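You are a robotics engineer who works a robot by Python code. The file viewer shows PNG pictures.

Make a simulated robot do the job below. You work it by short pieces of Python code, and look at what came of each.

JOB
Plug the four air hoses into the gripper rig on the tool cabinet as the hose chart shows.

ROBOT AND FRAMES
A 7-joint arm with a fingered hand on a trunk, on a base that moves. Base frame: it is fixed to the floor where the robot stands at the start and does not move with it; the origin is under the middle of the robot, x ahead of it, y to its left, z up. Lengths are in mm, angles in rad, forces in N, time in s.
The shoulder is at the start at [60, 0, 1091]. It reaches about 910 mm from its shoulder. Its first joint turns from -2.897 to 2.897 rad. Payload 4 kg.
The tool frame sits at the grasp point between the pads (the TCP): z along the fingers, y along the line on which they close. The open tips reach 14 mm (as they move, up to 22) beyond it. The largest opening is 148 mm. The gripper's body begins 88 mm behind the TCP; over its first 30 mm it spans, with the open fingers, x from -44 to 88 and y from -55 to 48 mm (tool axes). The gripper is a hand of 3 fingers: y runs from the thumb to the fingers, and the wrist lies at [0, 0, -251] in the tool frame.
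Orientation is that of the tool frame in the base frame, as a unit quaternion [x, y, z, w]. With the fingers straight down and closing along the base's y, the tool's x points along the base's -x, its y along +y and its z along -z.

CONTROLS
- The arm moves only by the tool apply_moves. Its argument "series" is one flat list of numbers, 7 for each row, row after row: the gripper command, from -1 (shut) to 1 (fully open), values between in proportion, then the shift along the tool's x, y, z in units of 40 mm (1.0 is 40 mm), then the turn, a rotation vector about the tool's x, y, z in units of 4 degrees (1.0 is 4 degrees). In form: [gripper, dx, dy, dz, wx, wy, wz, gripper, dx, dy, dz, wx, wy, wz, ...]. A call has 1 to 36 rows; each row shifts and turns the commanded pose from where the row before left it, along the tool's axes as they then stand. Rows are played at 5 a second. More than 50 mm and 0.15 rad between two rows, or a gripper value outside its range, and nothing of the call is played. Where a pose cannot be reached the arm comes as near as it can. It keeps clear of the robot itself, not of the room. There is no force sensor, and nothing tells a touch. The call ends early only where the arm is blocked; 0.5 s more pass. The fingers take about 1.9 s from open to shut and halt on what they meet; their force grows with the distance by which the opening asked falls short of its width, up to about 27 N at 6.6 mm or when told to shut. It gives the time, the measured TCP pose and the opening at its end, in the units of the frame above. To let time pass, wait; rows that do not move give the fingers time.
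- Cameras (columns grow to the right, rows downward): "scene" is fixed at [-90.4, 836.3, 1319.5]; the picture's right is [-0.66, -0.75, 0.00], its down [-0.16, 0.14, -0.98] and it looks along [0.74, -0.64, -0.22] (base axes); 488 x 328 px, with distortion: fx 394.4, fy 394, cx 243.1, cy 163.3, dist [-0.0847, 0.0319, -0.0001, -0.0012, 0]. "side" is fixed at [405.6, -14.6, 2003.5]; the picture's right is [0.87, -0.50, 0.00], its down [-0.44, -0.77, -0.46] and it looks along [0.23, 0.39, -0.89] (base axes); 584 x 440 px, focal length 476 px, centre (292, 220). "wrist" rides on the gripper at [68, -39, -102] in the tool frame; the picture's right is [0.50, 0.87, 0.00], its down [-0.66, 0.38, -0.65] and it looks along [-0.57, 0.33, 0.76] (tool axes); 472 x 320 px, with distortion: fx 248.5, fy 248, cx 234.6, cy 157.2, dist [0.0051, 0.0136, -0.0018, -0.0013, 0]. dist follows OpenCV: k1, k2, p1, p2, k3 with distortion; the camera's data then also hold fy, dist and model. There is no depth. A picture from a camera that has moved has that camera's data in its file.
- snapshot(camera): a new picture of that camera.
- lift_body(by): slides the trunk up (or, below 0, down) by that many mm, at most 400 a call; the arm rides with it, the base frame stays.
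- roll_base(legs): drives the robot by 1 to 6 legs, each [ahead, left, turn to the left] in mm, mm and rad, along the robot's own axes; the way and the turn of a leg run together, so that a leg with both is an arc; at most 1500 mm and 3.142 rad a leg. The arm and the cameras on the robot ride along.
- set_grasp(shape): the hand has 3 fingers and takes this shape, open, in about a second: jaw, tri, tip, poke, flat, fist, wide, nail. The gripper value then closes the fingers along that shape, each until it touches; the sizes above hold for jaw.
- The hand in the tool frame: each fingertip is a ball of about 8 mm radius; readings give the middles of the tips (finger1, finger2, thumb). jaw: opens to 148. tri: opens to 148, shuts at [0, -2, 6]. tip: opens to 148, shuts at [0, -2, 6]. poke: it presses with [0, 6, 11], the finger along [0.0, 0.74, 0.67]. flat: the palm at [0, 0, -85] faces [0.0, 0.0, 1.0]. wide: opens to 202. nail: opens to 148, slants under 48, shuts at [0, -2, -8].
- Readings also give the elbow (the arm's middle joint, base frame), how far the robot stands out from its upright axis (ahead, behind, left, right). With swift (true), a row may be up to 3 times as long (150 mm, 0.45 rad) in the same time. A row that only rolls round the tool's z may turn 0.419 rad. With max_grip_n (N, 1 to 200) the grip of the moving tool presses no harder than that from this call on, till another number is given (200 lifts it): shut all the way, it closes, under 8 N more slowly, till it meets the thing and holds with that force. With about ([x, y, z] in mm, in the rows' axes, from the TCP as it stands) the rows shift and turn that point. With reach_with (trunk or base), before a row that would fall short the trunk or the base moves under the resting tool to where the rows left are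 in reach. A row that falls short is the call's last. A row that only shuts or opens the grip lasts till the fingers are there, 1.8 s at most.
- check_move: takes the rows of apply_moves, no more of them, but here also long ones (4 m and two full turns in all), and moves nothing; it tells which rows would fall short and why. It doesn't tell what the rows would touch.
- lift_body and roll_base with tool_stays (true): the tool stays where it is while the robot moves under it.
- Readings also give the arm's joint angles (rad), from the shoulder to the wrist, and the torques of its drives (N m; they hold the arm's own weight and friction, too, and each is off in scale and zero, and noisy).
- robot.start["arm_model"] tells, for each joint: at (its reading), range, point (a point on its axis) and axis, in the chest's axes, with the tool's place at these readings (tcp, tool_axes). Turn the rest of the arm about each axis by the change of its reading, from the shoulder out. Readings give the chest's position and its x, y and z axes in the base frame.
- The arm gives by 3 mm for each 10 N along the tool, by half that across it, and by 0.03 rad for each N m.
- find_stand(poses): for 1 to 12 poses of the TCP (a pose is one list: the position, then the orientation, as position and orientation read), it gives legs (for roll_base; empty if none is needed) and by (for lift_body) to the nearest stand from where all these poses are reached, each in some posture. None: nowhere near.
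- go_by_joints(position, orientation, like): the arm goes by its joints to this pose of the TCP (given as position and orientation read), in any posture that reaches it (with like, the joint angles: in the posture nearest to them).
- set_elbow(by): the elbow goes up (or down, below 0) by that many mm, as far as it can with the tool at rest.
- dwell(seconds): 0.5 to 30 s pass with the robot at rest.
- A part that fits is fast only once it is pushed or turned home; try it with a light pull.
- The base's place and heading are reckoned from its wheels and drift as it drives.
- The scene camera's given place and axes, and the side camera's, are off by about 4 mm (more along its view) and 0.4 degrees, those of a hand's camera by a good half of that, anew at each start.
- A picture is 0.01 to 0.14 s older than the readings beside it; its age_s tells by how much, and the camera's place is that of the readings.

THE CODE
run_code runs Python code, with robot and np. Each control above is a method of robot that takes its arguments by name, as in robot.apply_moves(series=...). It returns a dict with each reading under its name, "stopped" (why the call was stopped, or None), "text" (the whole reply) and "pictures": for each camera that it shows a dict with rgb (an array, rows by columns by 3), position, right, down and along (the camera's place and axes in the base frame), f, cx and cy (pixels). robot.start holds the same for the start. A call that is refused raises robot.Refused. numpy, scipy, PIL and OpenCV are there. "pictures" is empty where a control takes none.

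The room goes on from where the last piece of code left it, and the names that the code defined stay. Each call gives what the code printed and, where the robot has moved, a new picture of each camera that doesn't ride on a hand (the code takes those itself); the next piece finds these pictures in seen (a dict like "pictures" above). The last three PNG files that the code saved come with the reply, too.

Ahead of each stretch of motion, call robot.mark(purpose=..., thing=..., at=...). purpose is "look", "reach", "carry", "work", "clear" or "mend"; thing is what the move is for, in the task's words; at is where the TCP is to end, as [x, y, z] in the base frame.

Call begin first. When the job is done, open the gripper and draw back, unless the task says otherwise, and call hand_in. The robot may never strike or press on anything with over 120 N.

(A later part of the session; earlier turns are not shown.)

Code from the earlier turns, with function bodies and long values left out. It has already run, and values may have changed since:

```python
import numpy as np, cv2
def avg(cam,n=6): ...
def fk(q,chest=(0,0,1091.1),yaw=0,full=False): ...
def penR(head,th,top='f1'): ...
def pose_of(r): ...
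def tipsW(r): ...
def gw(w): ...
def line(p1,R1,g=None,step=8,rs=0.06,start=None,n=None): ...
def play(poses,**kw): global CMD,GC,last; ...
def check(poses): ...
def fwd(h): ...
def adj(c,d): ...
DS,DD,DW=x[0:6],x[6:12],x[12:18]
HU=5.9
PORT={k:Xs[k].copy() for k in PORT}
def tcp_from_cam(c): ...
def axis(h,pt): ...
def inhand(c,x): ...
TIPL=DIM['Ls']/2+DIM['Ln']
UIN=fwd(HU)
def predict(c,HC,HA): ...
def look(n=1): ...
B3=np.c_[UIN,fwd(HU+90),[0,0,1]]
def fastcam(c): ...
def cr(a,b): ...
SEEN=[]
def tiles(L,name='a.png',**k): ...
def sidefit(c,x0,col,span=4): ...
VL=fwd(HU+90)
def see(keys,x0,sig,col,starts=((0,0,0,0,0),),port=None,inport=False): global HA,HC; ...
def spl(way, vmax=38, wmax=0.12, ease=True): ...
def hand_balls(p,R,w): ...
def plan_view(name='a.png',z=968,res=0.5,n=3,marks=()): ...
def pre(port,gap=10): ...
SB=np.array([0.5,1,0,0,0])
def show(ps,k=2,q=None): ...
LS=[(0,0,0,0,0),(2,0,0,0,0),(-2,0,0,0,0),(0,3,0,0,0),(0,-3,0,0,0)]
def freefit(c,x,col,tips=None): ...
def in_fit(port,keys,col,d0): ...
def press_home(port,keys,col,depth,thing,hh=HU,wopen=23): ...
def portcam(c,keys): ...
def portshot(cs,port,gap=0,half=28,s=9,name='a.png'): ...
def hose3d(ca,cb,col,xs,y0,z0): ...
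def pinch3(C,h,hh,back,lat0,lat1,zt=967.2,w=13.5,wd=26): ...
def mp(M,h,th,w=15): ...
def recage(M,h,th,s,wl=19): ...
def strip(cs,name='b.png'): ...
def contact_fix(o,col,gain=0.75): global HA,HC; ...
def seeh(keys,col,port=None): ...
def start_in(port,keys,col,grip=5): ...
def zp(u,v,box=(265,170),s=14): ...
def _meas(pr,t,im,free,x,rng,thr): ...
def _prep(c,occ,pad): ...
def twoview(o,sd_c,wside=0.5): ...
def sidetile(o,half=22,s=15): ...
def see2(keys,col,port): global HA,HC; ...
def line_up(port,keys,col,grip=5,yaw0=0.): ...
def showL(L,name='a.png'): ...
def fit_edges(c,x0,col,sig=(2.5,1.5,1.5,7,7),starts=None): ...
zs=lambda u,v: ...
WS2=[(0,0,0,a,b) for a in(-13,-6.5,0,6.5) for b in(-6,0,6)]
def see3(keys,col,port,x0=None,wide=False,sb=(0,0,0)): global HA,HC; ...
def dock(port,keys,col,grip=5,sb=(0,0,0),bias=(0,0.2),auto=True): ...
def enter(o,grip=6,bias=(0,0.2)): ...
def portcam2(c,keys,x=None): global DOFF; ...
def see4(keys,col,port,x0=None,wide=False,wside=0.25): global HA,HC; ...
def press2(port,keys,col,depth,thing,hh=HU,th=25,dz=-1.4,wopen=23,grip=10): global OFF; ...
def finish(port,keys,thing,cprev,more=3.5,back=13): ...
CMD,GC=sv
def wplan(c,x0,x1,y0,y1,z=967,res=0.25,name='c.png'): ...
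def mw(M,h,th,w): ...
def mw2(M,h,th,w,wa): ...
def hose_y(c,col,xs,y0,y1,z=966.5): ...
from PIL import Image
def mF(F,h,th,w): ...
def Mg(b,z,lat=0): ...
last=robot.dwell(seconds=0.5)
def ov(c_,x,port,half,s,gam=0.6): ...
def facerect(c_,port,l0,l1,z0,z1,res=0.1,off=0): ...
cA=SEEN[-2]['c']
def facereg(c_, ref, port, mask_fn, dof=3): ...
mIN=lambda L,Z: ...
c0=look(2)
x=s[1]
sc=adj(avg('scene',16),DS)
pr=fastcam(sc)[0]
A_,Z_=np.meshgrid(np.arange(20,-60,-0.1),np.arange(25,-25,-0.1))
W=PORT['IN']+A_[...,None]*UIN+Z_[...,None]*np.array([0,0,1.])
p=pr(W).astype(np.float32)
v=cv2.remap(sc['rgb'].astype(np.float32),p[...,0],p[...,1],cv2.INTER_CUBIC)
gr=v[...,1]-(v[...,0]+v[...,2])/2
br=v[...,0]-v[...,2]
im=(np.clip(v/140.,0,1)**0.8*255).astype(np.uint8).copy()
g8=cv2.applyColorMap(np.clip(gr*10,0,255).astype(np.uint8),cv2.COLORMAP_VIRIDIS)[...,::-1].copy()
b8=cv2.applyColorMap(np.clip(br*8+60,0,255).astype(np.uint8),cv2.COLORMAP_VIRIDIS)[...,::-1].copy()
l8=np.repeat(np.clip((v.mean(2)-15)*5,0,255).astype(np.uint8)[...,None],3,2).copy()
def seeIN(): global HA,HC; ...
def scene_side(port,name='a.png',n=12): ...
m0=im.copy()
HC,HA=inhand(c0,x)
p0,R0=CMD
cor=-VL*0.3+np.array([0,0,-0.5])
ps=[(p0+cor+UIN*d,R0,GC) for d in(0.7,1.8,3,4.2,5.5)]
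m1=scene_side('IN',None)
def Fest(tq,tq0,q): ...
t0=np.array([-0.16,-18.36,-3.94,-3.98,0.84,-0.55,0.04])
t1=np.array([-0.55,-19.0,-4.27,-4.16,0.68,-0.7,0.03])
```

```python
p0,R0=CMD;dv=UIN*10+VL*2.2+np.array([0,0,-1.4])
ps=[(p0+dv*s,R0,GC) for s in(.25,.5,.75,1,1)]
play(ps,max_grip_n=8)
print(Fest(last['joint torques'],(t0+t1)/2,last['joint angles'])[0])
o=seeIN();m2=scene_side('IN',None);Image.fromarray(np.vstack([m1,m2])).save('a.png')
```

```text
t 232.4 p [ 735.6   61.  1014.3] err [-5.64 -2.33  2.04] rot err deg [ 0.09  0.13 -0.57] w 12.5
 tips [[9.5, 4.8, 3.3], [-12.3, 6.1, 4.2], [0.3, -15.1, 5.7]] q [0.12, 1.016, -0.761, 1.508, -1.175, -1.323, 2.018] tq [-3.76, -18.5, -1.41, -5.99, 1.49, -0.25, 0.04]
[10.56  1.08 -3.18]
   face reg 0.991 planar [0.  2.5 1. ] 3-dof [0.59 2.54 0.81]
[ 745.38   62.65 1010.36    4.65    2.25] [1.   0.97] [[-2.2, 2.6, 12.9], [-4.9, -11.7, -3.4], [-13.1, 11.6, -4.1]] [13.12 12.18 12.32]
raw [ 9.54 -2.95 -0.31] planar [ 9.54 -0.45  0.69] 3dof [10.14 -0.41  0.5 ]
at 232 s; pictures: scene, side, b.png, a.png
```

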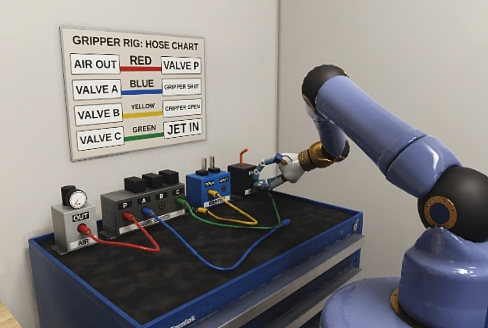

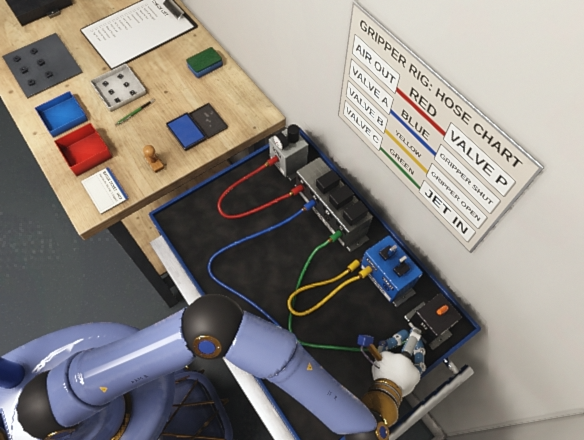

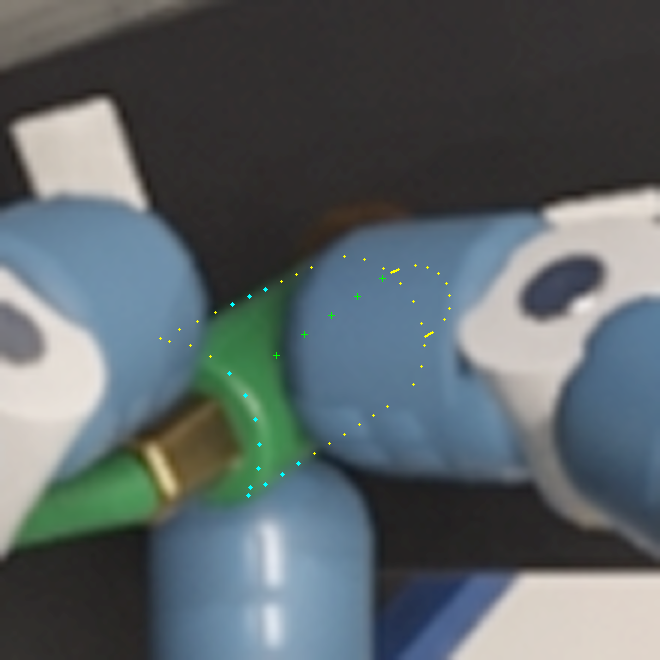

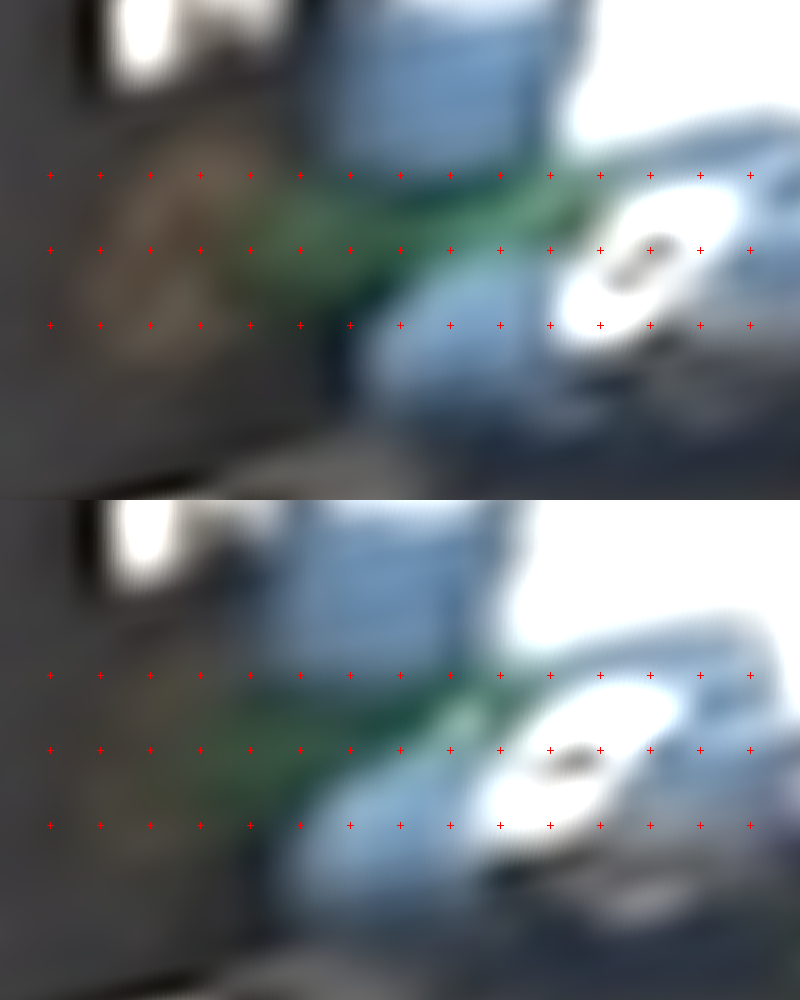

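```python
p0,R0=CMD;dv=UIN*10+VL*1.6+np.array([0,0,0.2])
ps=[(p0+dv*s,R0,GC) for s in(.25,.5,.75,1,1)]
robot.mark(purpose='work',thing='press the green hose plug home in JET IN',at=ps[-1][0].tolist())
play(ps,max_grip_n=11)
print(Fest(last['joint torques'],(t0+t1)/2,last['joint angles'])[0])
o=seeIN();m3=scene_side('IN',None);Image.fromarray(np.vstack([m2,m3])).save('a.png')
```

```text
t 233.5 p [ 741.7   60.8 1016.1] err [-9.32 -5.15  3.64] rot err deg [-0.06  0.36 -0.54] w 13.6
 tips [[9.1, 3.8, 2.6], [-11.4, 4.7, 5.2], [-0.3, -16.9, 5.6]] q [0.122, 1.023, -0.757, 1.478, -1.18, -1.309, 2.04] tq [-6.73, -19.64, 0.0, -9.07, 2.54, -0.09, 0.1]
[20.02  1.5  -3.32]
   face reg 0.962 planar [0. 3. 1.] 3-dof [0.77 2.92 0.45]
[ 753.75   62.81 1010.94    7.04    4.55] [1.   0.96] [[-4.6, 3.0, 13.5], [-7.2, -9.7, -2.7], [-15.9, 13.0, -3.8]] [13.8  10.03 13.54]
raw [17.82 -2.46  1.41] planar [17.82  0.54  2.41] 3dof [18.59  0.46  1.86]
at 234 s; pictures: scene, side, b.png, a.png
```

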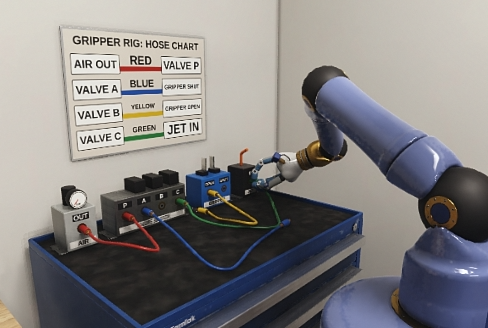

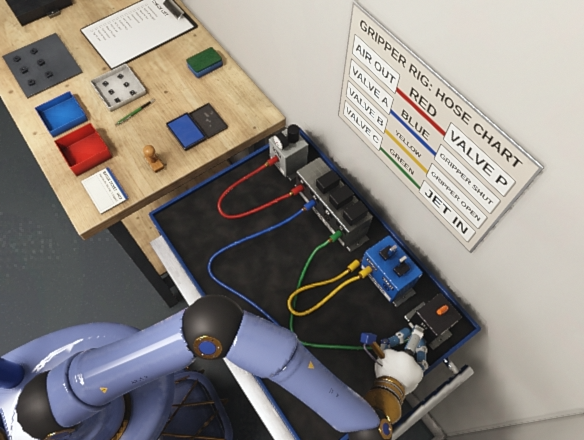

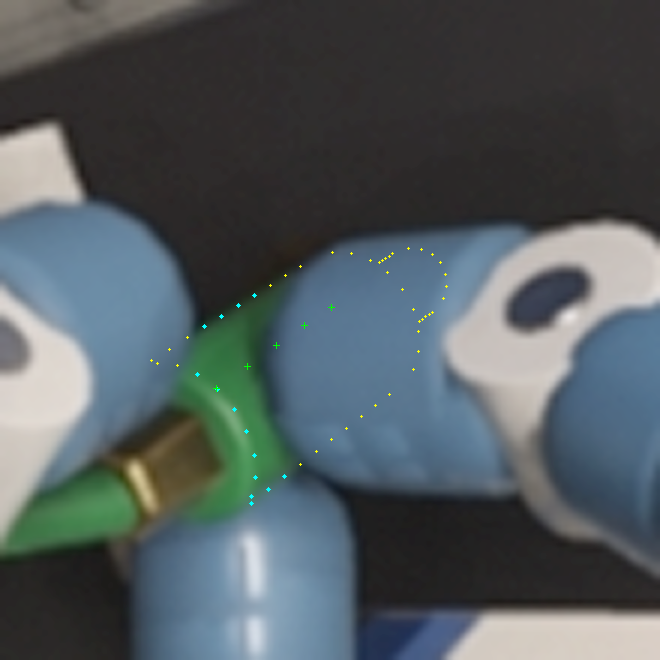

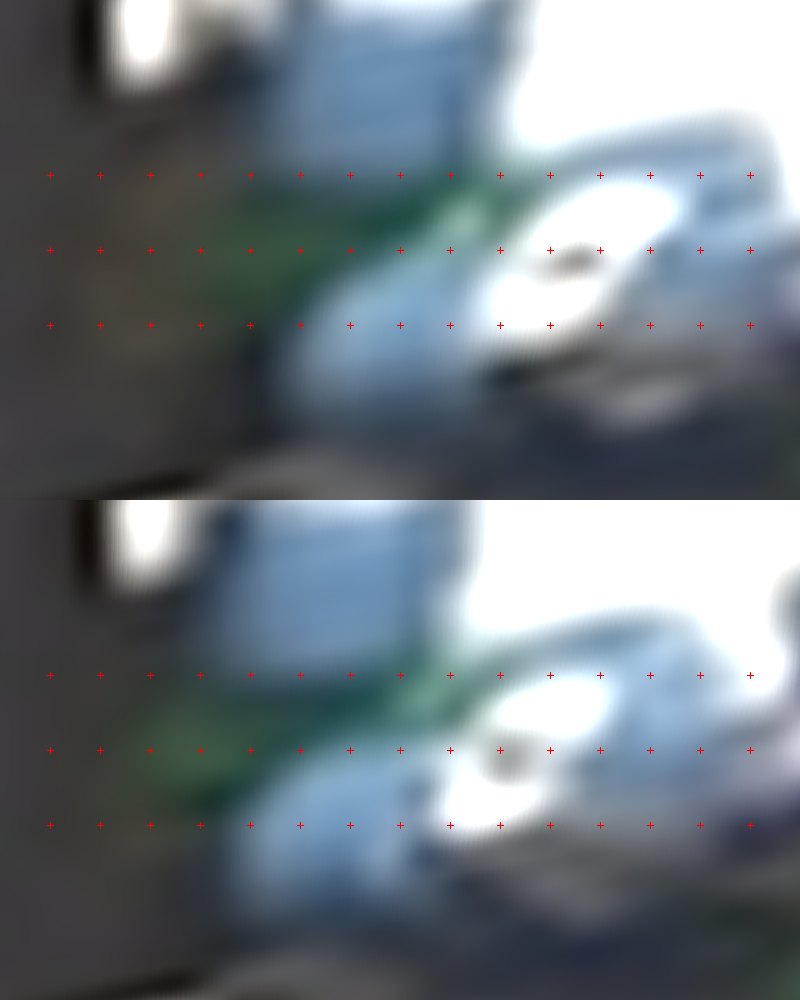

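```python
p0,R0=CMD;pa=np.array(last['position'])+[0.3,0.6,-0.3];pb=pa-UIN*5-VL*1.3+[0,0,1.2]
ps=[((p0+pa)/2,R0,GC),(pa,R0,GC),((pa+pb)/2,R0,GC),(pb,R0,GC)]
robot.mark(purpose='work',thing='light pull on the green hose plug in JET IN',at=pb.tolist())
play(ps,max_grip_n=9)
print(Fest(last['joint torques'],(t0+t1)/2,last['joint angles'])[0])
o=seeIN();m4=scene_side('IN',None);Image.fromarray(np.vstack([m3,m4])).save('a.png')
sd=plan_view('c.png')
```

```text
t 234.6 p [ 738.7   61.3 1016.9] err [ 1.54  1.71 -0.1 ] rot err deg [ 0.01  0.26 -0.35] w 10.1
 tips [[8.7, 6.2, 4.0], [-11.7, 6.8, 6.7], [0.0, -14.0, 7.2]] q [0.126, 1.012, -0.757, 1.501, -1.183, -1.321, 2.025] tq [1.9, -20.04, -5.27, -3.55, 0.65, -0.67, 0.03]
[-4.29 -1.25  2.17]
   face reg 0.98 planar [0.  3.5 1. ] 3-dof [ 1.37  3.14 -0.  ]
[ 749.96   62.09 1012.15    6.35    1.32] [1.   0.89] [[-3.1, 1.8, 12.9], [-4.6, -10.6, -3.5], [-12.9, 11.8, -4.3]] [12.99 11.15 12.57]
raw [14.06 -3.13  1.02] planar [14.06  0.37  2.02] 3dof [15.43  0.01  1.02]
at 235 s; pictures: scene, side, b.png, a.png, c.png
```

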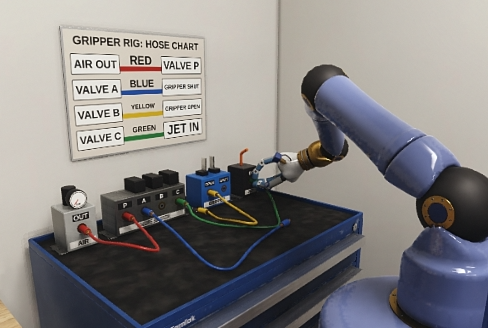

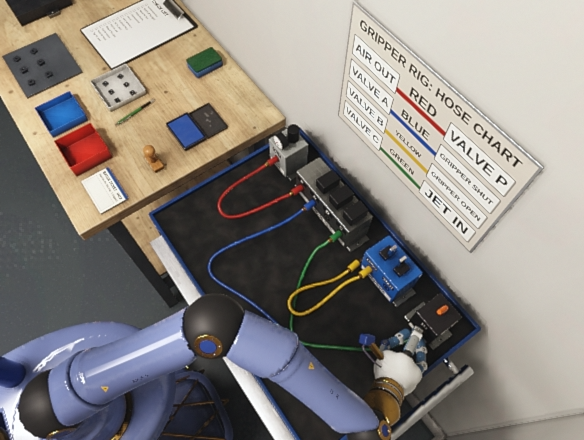

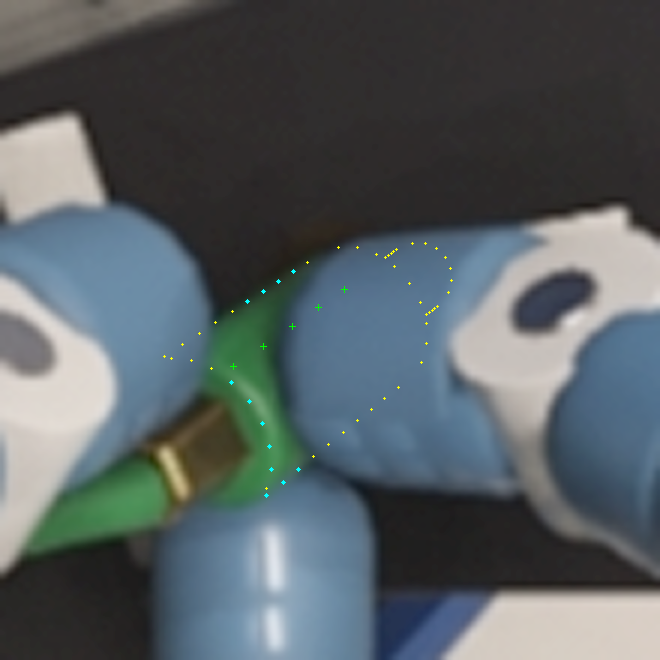

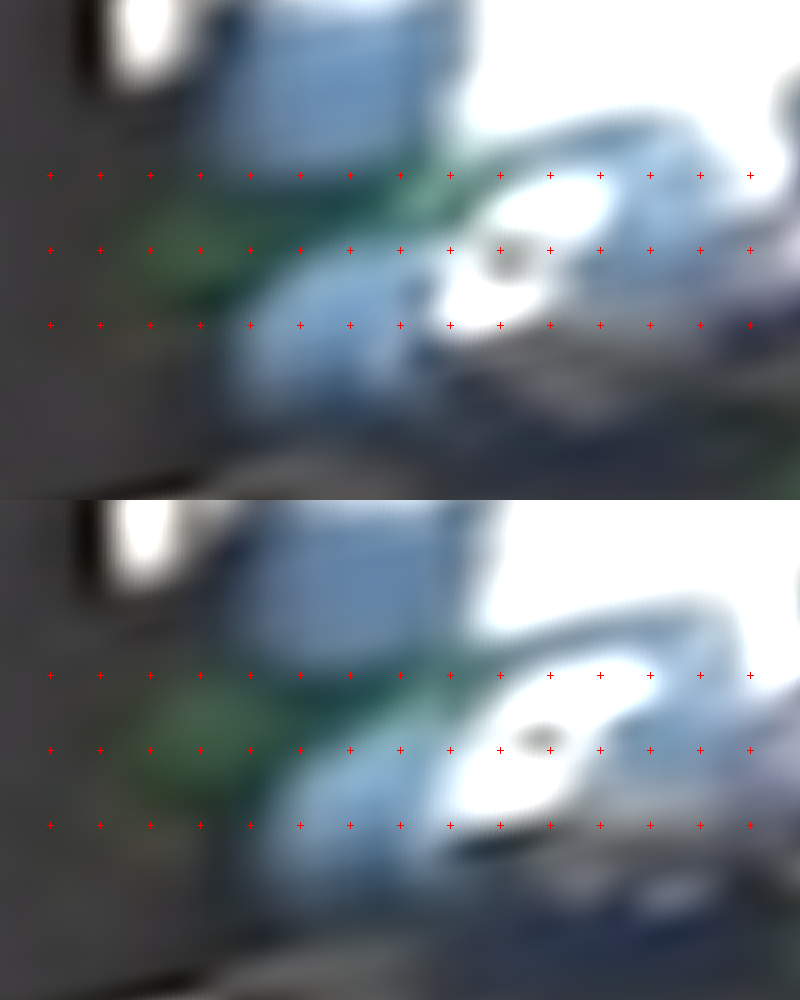

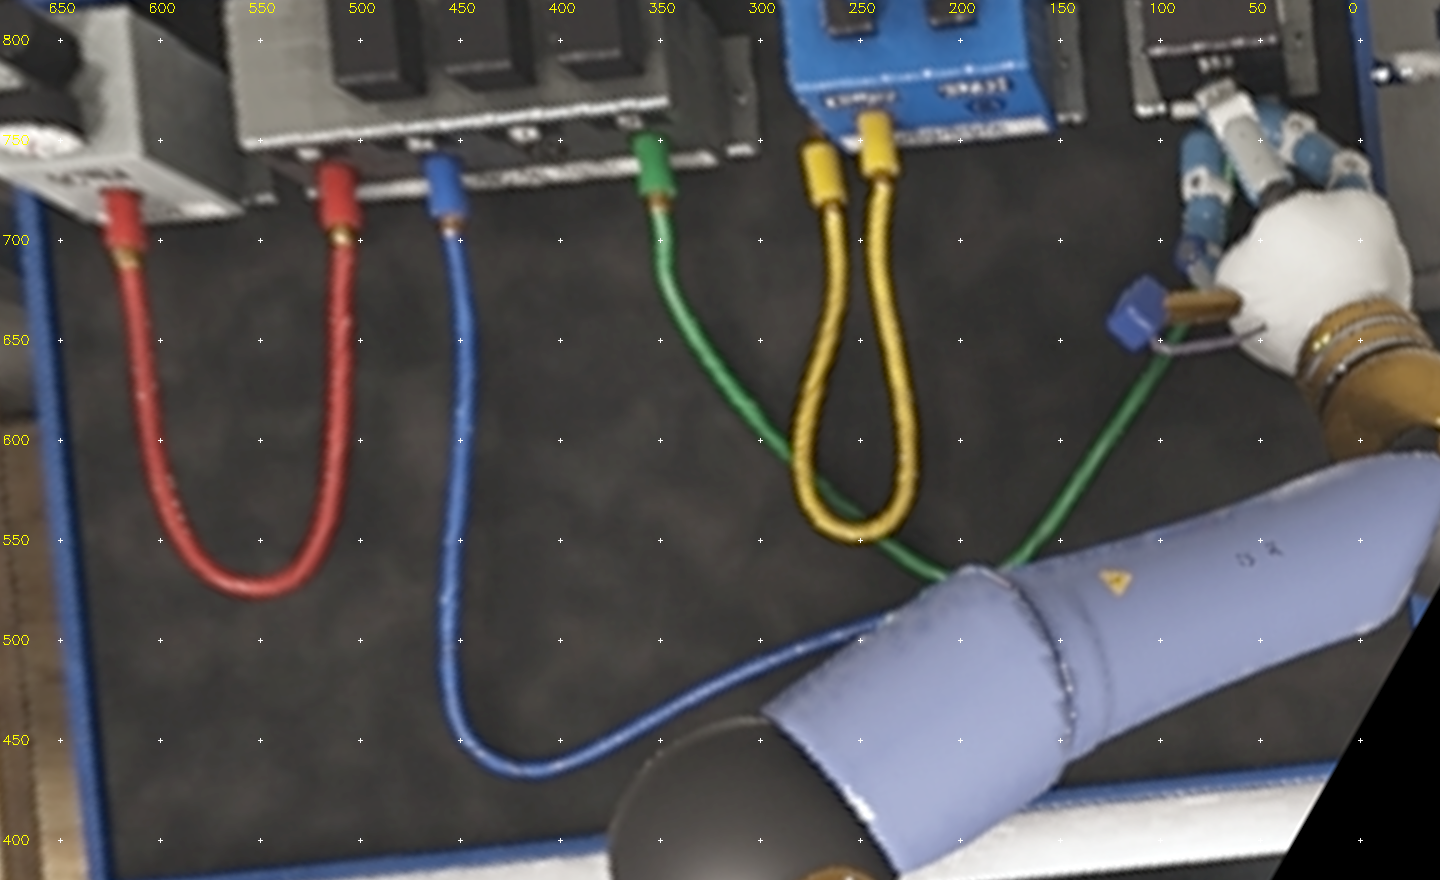

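```python
p0,R0=CMD;pa=np.array(last['position'])+[0,0.3,-0.3]
p1=pa-UIN*22+[0,14,34];R1=penR(22,28)
robot.mark(purpose='clear',thing='green hose plug in JET IN',at=p1.tolist())
ps=[(pa,R0,gw(22)),(pa,R0,gw(32)),(pa-UIN*4+[0,0,9],R0,gw(32))]
ps+=line(p1,R1,g=gw(32),n=2,start=ps[-1][:2])
play(ps,max_grip_n=20)
c=look(3);d2,d3=facereg(c,cA,'IN',mIN);c['position']=c['position']+d3
portshot([c],'IN',0,half=40)
Image.fromarray(c['rgb']).resize((1416,960),Image.BICUBIC).save('b.png')
s=fit_edges(c,np.r_[pre('IN',-15),HU,0],'g',sig=(4,1,1,4,4),starts=[(0,0,0,0,0),(-3,0,0,0,0),(3,0,0,0,0)]);x=s[1];print((x[:3]+axis(x[3],x[4])*TIPL-PORT['IN'])@B3,x[3:],s[3])
sd=plan_view('c.png');print(sidefit(sd,np.array([731,269,970.4,8,0.]),'y',span=2)[1]-SB)
```

```text
t 236.5 p [ 714.6   73.9 1052.3] err [-2.22  0.56  1.7 ] rot err deg [-0.11  0.07 -0.35] w 32.7
 tips [[21.3, 12.2, 5.6], [-21.0, 13.1, 6.3], [-0.4, -24.3, 5.6]] q [0.009, 0.862, -0.826, 1.7, -1.187, -1.253, 2.053] tq [-0.5, -16.82, -3.66, -4.7, 0.68, -0.67, 0.09]
   face reg 0.967 planar [0.  2.5 0.5] 3-dof [0.15 2.58 0.59]
[14.54 -0.41  0.06] [4.62 0.11] (np.float64(0.7894736842105263), np.float64(0.6273566461966409))
[730.64 266.3  970.4   10.26  -0.01]
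at 236 s; pictures: scene, side, a.png, b.png, c.png
```

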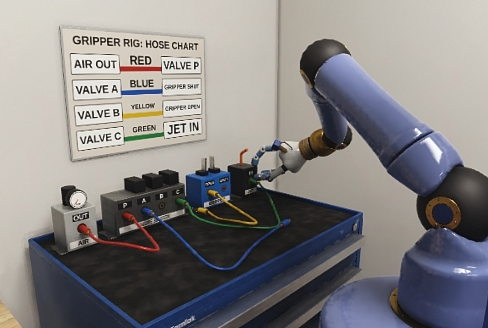

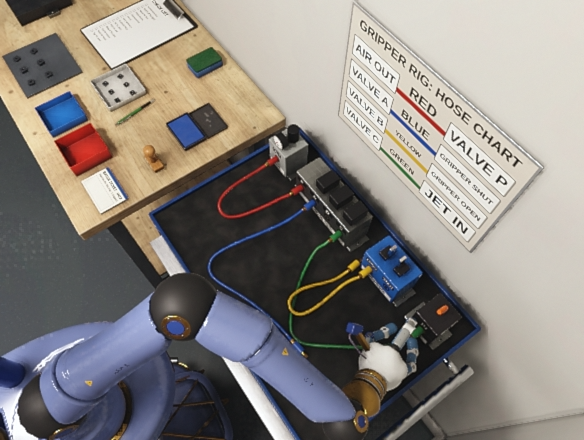

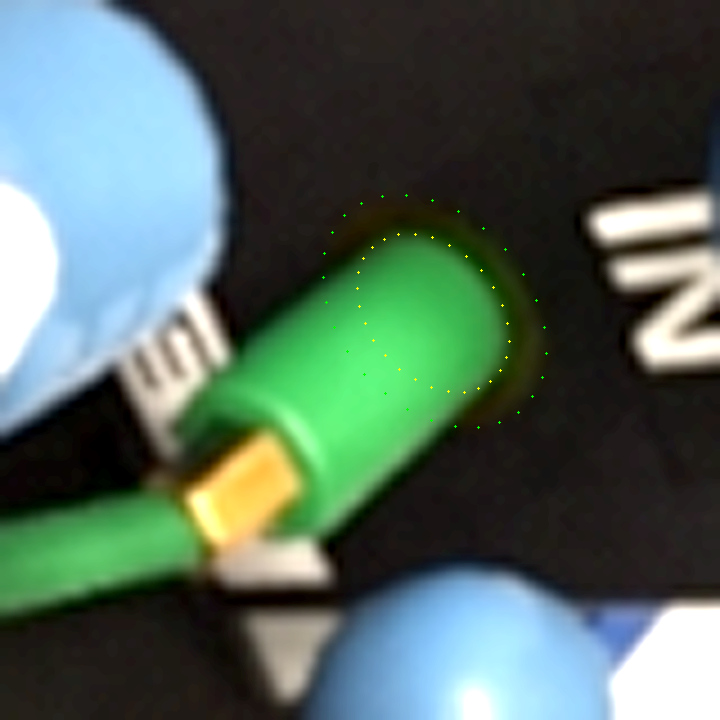

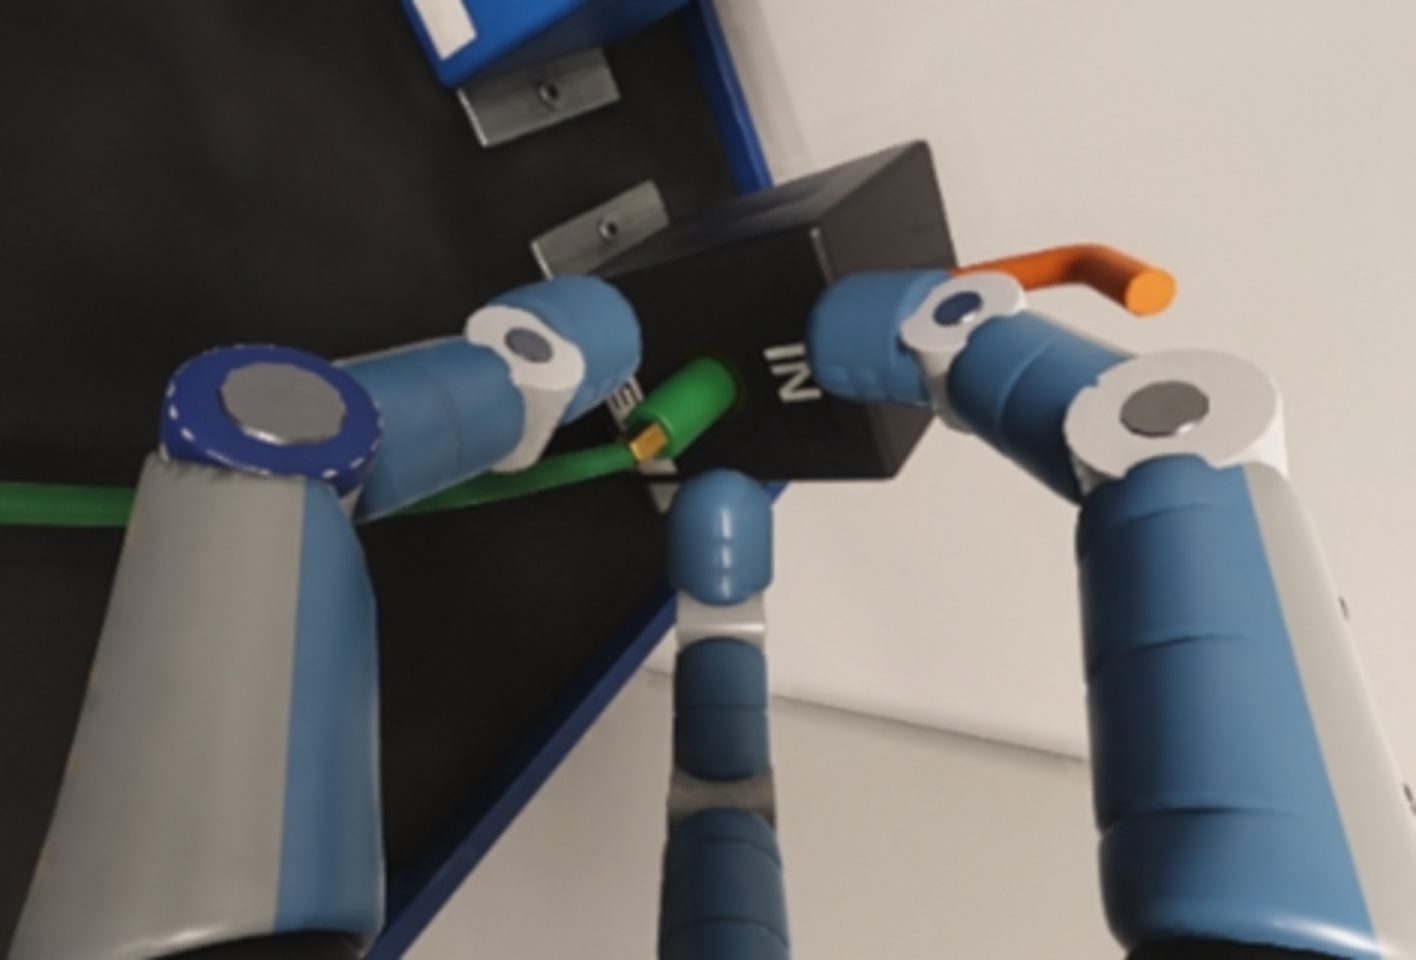

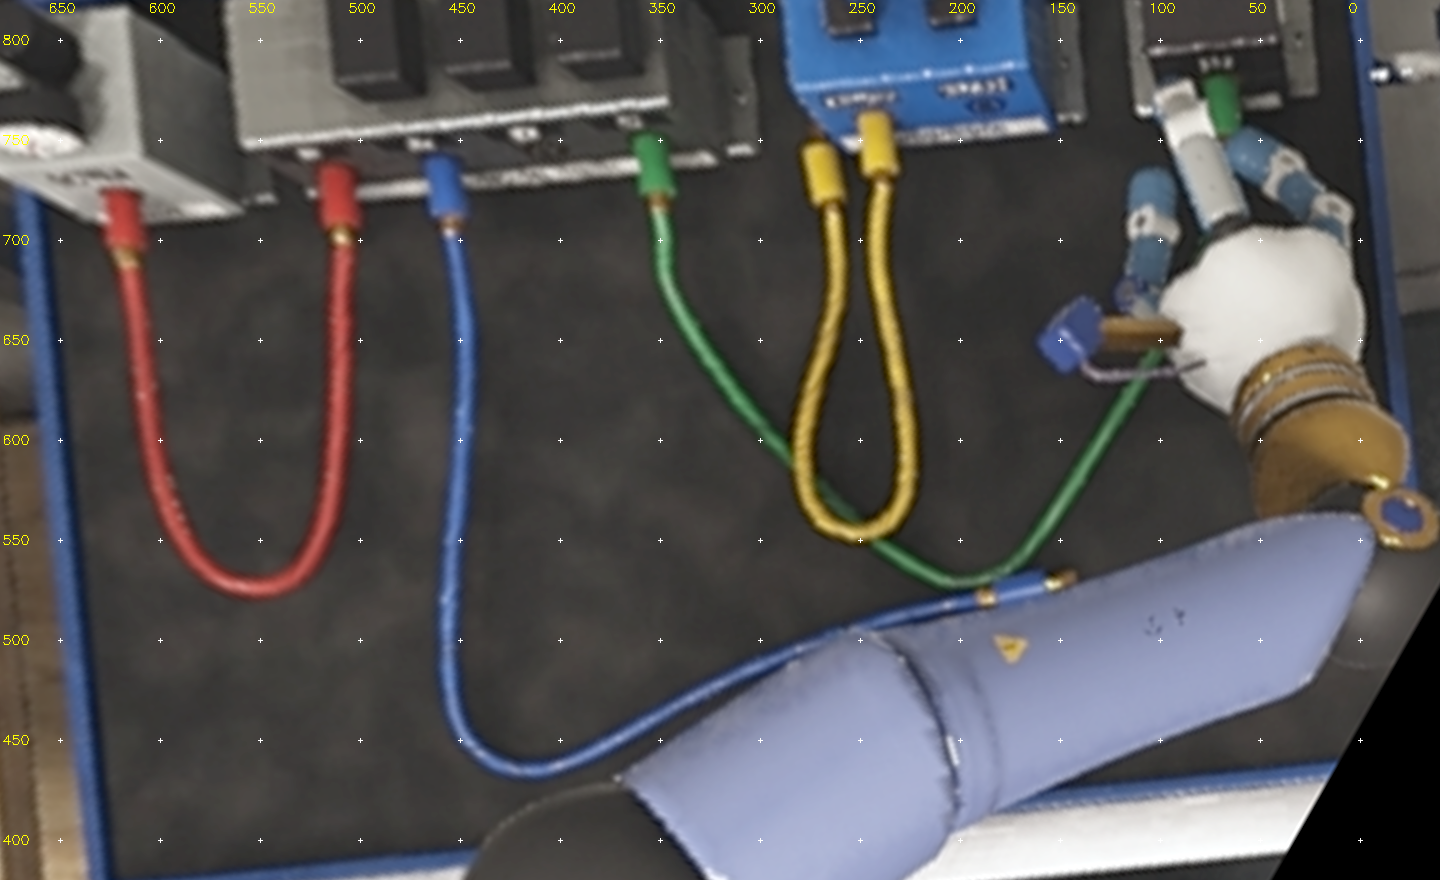

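```python
OFF=np.array([0,0,-0.55])
way=[mw([704,160,1050],12,30,30),mw([703,250,1043],0,33,27),mw([713,277,1015],-5,35,26),mw([720.5,274,988],-5,35,26)]
ps=spl(way,vmax=38,wmax=0.12);show(ps,1);check(ps)
robot.mark(purpose='reach',thing='yellow hose, free plug',at=ps[-1][0].tolist())
play(ps,max_grip_n=20)
oy=see(['B'],np.array([731,266.5,970.5,10,0.]),(3,3,.3,8,1),'y',LS+[(0,0,0,8,0),(0,0,0,-8,0)]);c=oy['c']
tiles([oy],'a.png');print(np.array(tipsW(last)).round(1))
im=wplan(c,640,790,205,350,z=969,res=0.2,name='c.png')
Image.fromarray(c['rgb']).resize((1416,960),Image.BICUBIC).save('b.png')
```

```text
9 rows
[[ 713.99   86.96 1053.81   20.54   28.25   -0.03    0.84   -0.83    1.75   -1.17   -1.22    2.05    0.    368.94  245.36 1349.08]
 [ 708.89  114.58 1058.92   17.44   28.85   -0.13    0.77   -0.85    1.86   -1.13   -1.12    2.03    0.    354.07  271.26 1367.78]
 [ 704.91  149.87 1062.22   13.26   29.73   -0.27    0.69   -0.86    1.97   -1.05   -0.98    2.02    0.    333.35  301.1  1386.45]
 [ 704.22  185.54 1061.78    8.83   30.71   -0.42    0.64   -0.87    2.04   -0.94   -0.83    2.01    0.    313.72  328.15 1398.5 ]
 [ 703.93  221.14 1059.19    4.2    31.81   -0.56    0.61   -0.87    2.08   -0.8    -0.67    2.      0.    295.87  354.05 1404.89]
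 [ 704.33  255.98 1052.39   -1.04   33.37   -0.71    0.62   -0.88    2.08   -0.64   -0.51    1.99    0.    282.03  382.54 1403.55]
 [ 714.03  276.9  1026.73   -5.     35.     -0.77    0.71   -0.87    2.03   -0.51   -0.42    2.02    0.    291.08  409.17 1383.  ]
 [ 719.46  275.87 1007.92   -5.     35.     -0.75    0.77   -0.86    2.01   -0.48   -0.46    2.02    0.    304.23  416.27 1367.42]
 [ 721.6   273.9   999.49   -5.     35.     -0.74    0.8    -0.86    2.01   -0.47   -0.48    2.02    0.    310.25  418.28 1360.45]]
every row is in reach
fingertips at the last pose, as now bent (base frame): [[740.0, 271.0, 1015.0], [718.0, 251.0, 986.0], [722.0, 294.0, 986.0]]
t 238.7 p [ 722.2  273.1 1000.3] err [ 0.6  -0.8   0.81] rot err deg [-0.35  0.16 -0.47] w 26.4
 tips [[17.6, 10.5, 5.4], [-16.4, 11.6, 4.8], [0.3, -20.9, 6.4]] q [-0.756, 0.799, -0.864, 2.0, -0.469, -0.457, 2.033] tq [0.0, -12.96, -4.06, -3.09, 0.24, -0.11, 0.16]
  ports [] cmd-true [-0.36  0.28 -0.89] plug [729.75 270.99 970.22  17.18  -4.06] q [1.   0.65] tips [[5.1, -1.6, 44.3], [-16.0, -11.7, 19.6], [-1.5, 21.8, 18.0]]
[[ 738.3  271.3 1014. ]
 [ 719.6  255.   990.8]
 [ 723.3  291.3  988.2]]
at 239 s; pictures: scene, side, a.png, c.png, b.png
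```

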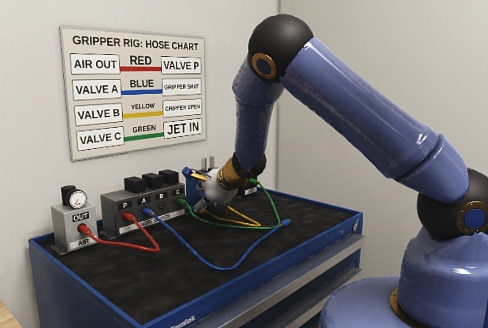

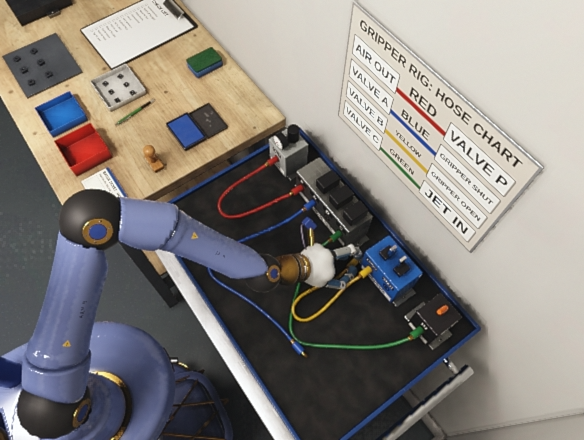

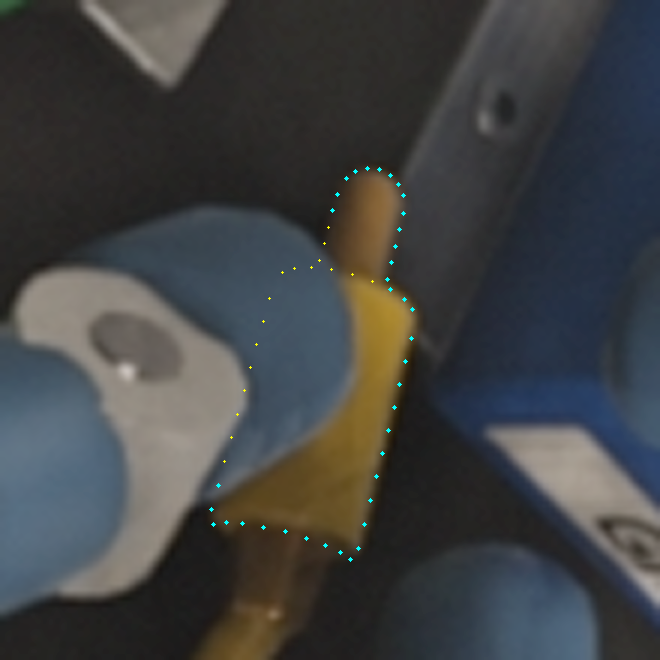

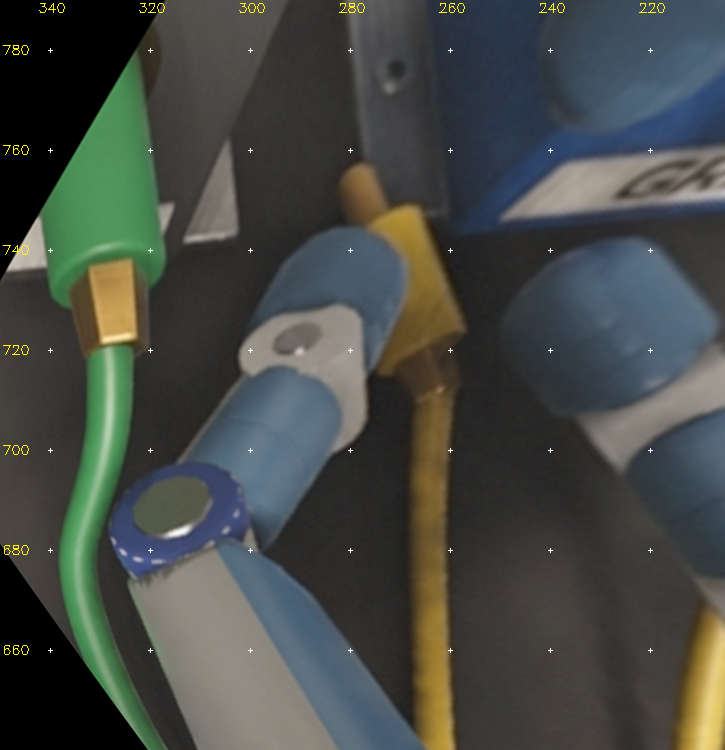

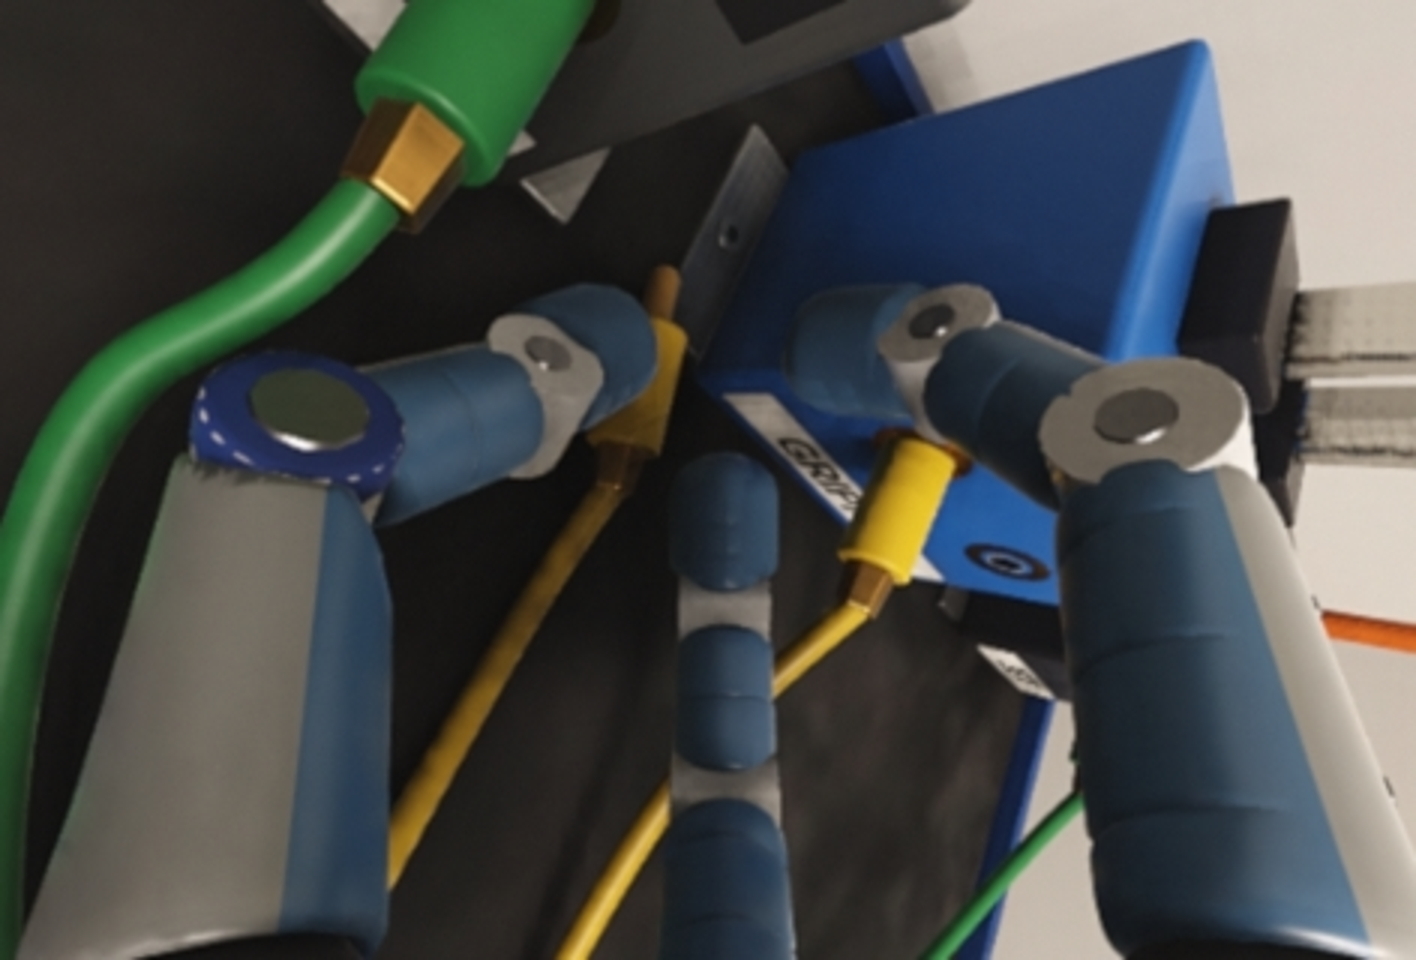

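```python
sd=plan_view('c.png')
print(hose3d(c,sd,'y',np.arange(705,560,-10),228,1010).round(1))
p,R=pose_of(last);B=hand_balls(p,R,26);print(B[15:30].round(0))
print(sidefit(sd,np.array([730,271,970.4,15,0.]),'y',span=2)[1]-SB)
```

```text
[[ 705.   229.2 1006.9    0.9]
 [ 695.   229.6 1002.3    0.9]
 [ 685.   229.6 1002.3    0. ]
 [ 675.   229.6 1002.3    0. ]
 [ 665.   230.1  989.1    0.3]
 [ 655.   222.9  981.6    1. ]
 [ 645.   220.   977.6    1. ]
 [ 635.   218.2  975.5    1. ]
 [ 625.   218.2  975.5    0. ]
 [ 615.   218.2  975.5    0. ]
 [ 605.   218.2  975.5    0. ]
 [ 595.   218.2  975.5    0. ]
 [ 585.   218.2  975.5    0. ]
 [ 575.   218.2  975.5    0. ]
 [ 565.   218.2  975.5    0. ]]
[[ 719.  255.  988.    8.]
 [ 714.  252.  990.    8.]
 [ 709.  250.  991.    8.]
 [ 704.  247.  992.    9.]
 [ 698.  244.  993.    9.]
 [ 698.  244.  993.    9.]
 [ 691.  242.  996.    9.]
 [ 684.  239.  999.   10.]
 [ 677.  237. 1002.   10.]
 [ 670.  235. 1004.   10.]
 [ 670.  235. 1004.   10.]
 [ 659.  239. 1014.   11.]
 [ 649.  244. 1024.   11.]
 [ 639.  248. 1034.   11.]
 [ 628.  253. 1044.   12.]]
[730.6  271.67 970.4   10.48   0.17]
at 239 s; pictures: c.png
```

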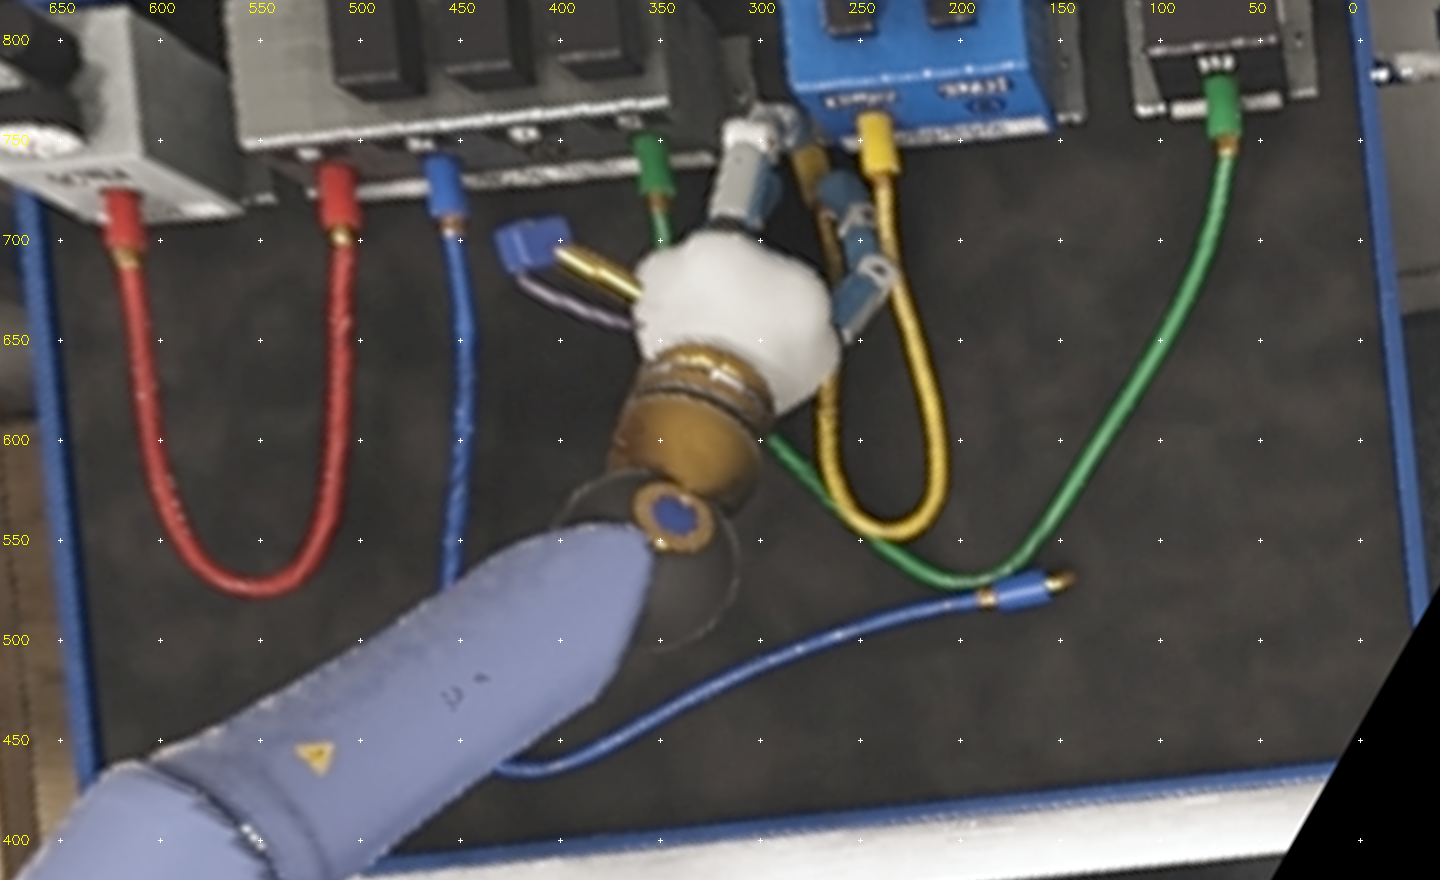

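```python
ps=[mw([721.5,279,988.5],-6,35,24),mw([722,282,987],-7,35,24),mw([722.5,280,985.5],-6,35,24)]
play(ps)
oy=see([],np.array([730.5,269,970.5,12,0.]),(3,3,.3,8,1),'y',LS+[(0,0,0,8,0),(0,0,0,-8,0)]);c=oy['c']
tiles([oy],'a.png');print(np.array(tipsW(last)).round(1))
sd=plan_view('c.png')
print(hose3d(c,sd,'y',np.arange(705,620,-10),228,1010).round(1))
print(sidefit(sd,np.array([730,270,970.4,12,0.]),'y',span=2)[1]-SB)
Image.fromarray(c['rgb']).resize((1416,960),Image.BICUBIC).save('b.png')
```

```text
t 239.8 p [723.5 280.1 996.2] err [ 0.18  0.19 -0.38] rot err deg [-0.18  0.06 -0.28] w 24.2
 tips [[16.7, 9.9, 5.0], [-18.3, 10.7, 6.0], [0.1, -20.3, 5.1]] q [-0.773, 0.813, -0.862, 1.991, -0.436, -0.44, 2.033] tq [-0.35, -14.75, -3.77, -4.01, 0.13, -0.69, 0.03]
  ports [] cmd-true [-0.28 -0.24 -0.05] plug [730.38 270.91 970.26  16.79  -3.45] q [0.94 0.65] tips [[7.8, 4.7, 39.9], [-12.9, -5.7, 13.7], [0.6, 27.6, 15.2]]
[[ 738.6  278.3 1009.2]
 [ 720.4  261.9  984.2]
 [ 723.8  297.8  985. ]]
[[ 705.   229.7 1008.4    1. ]
 [ 695.   231.3 1005.5    1. ]
 [ 685.   231.  1002.5    1. ]
 [ 675.   231.  1002.5    0. ]
 [ 665.   231.  1002.5    0. ]
 [ 655.   231.  1002.5    0. ]
 [ 645.   229.4  989.6    0.8]
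 [ 635.   229.4  989.6    0. ]
 [ 625.   229.4  989.6    0. ]]
[728.86 269.97 970.4   13.11   0.04]
at 240 s; pictures: scene, side, a.png, c.png, b.png
```

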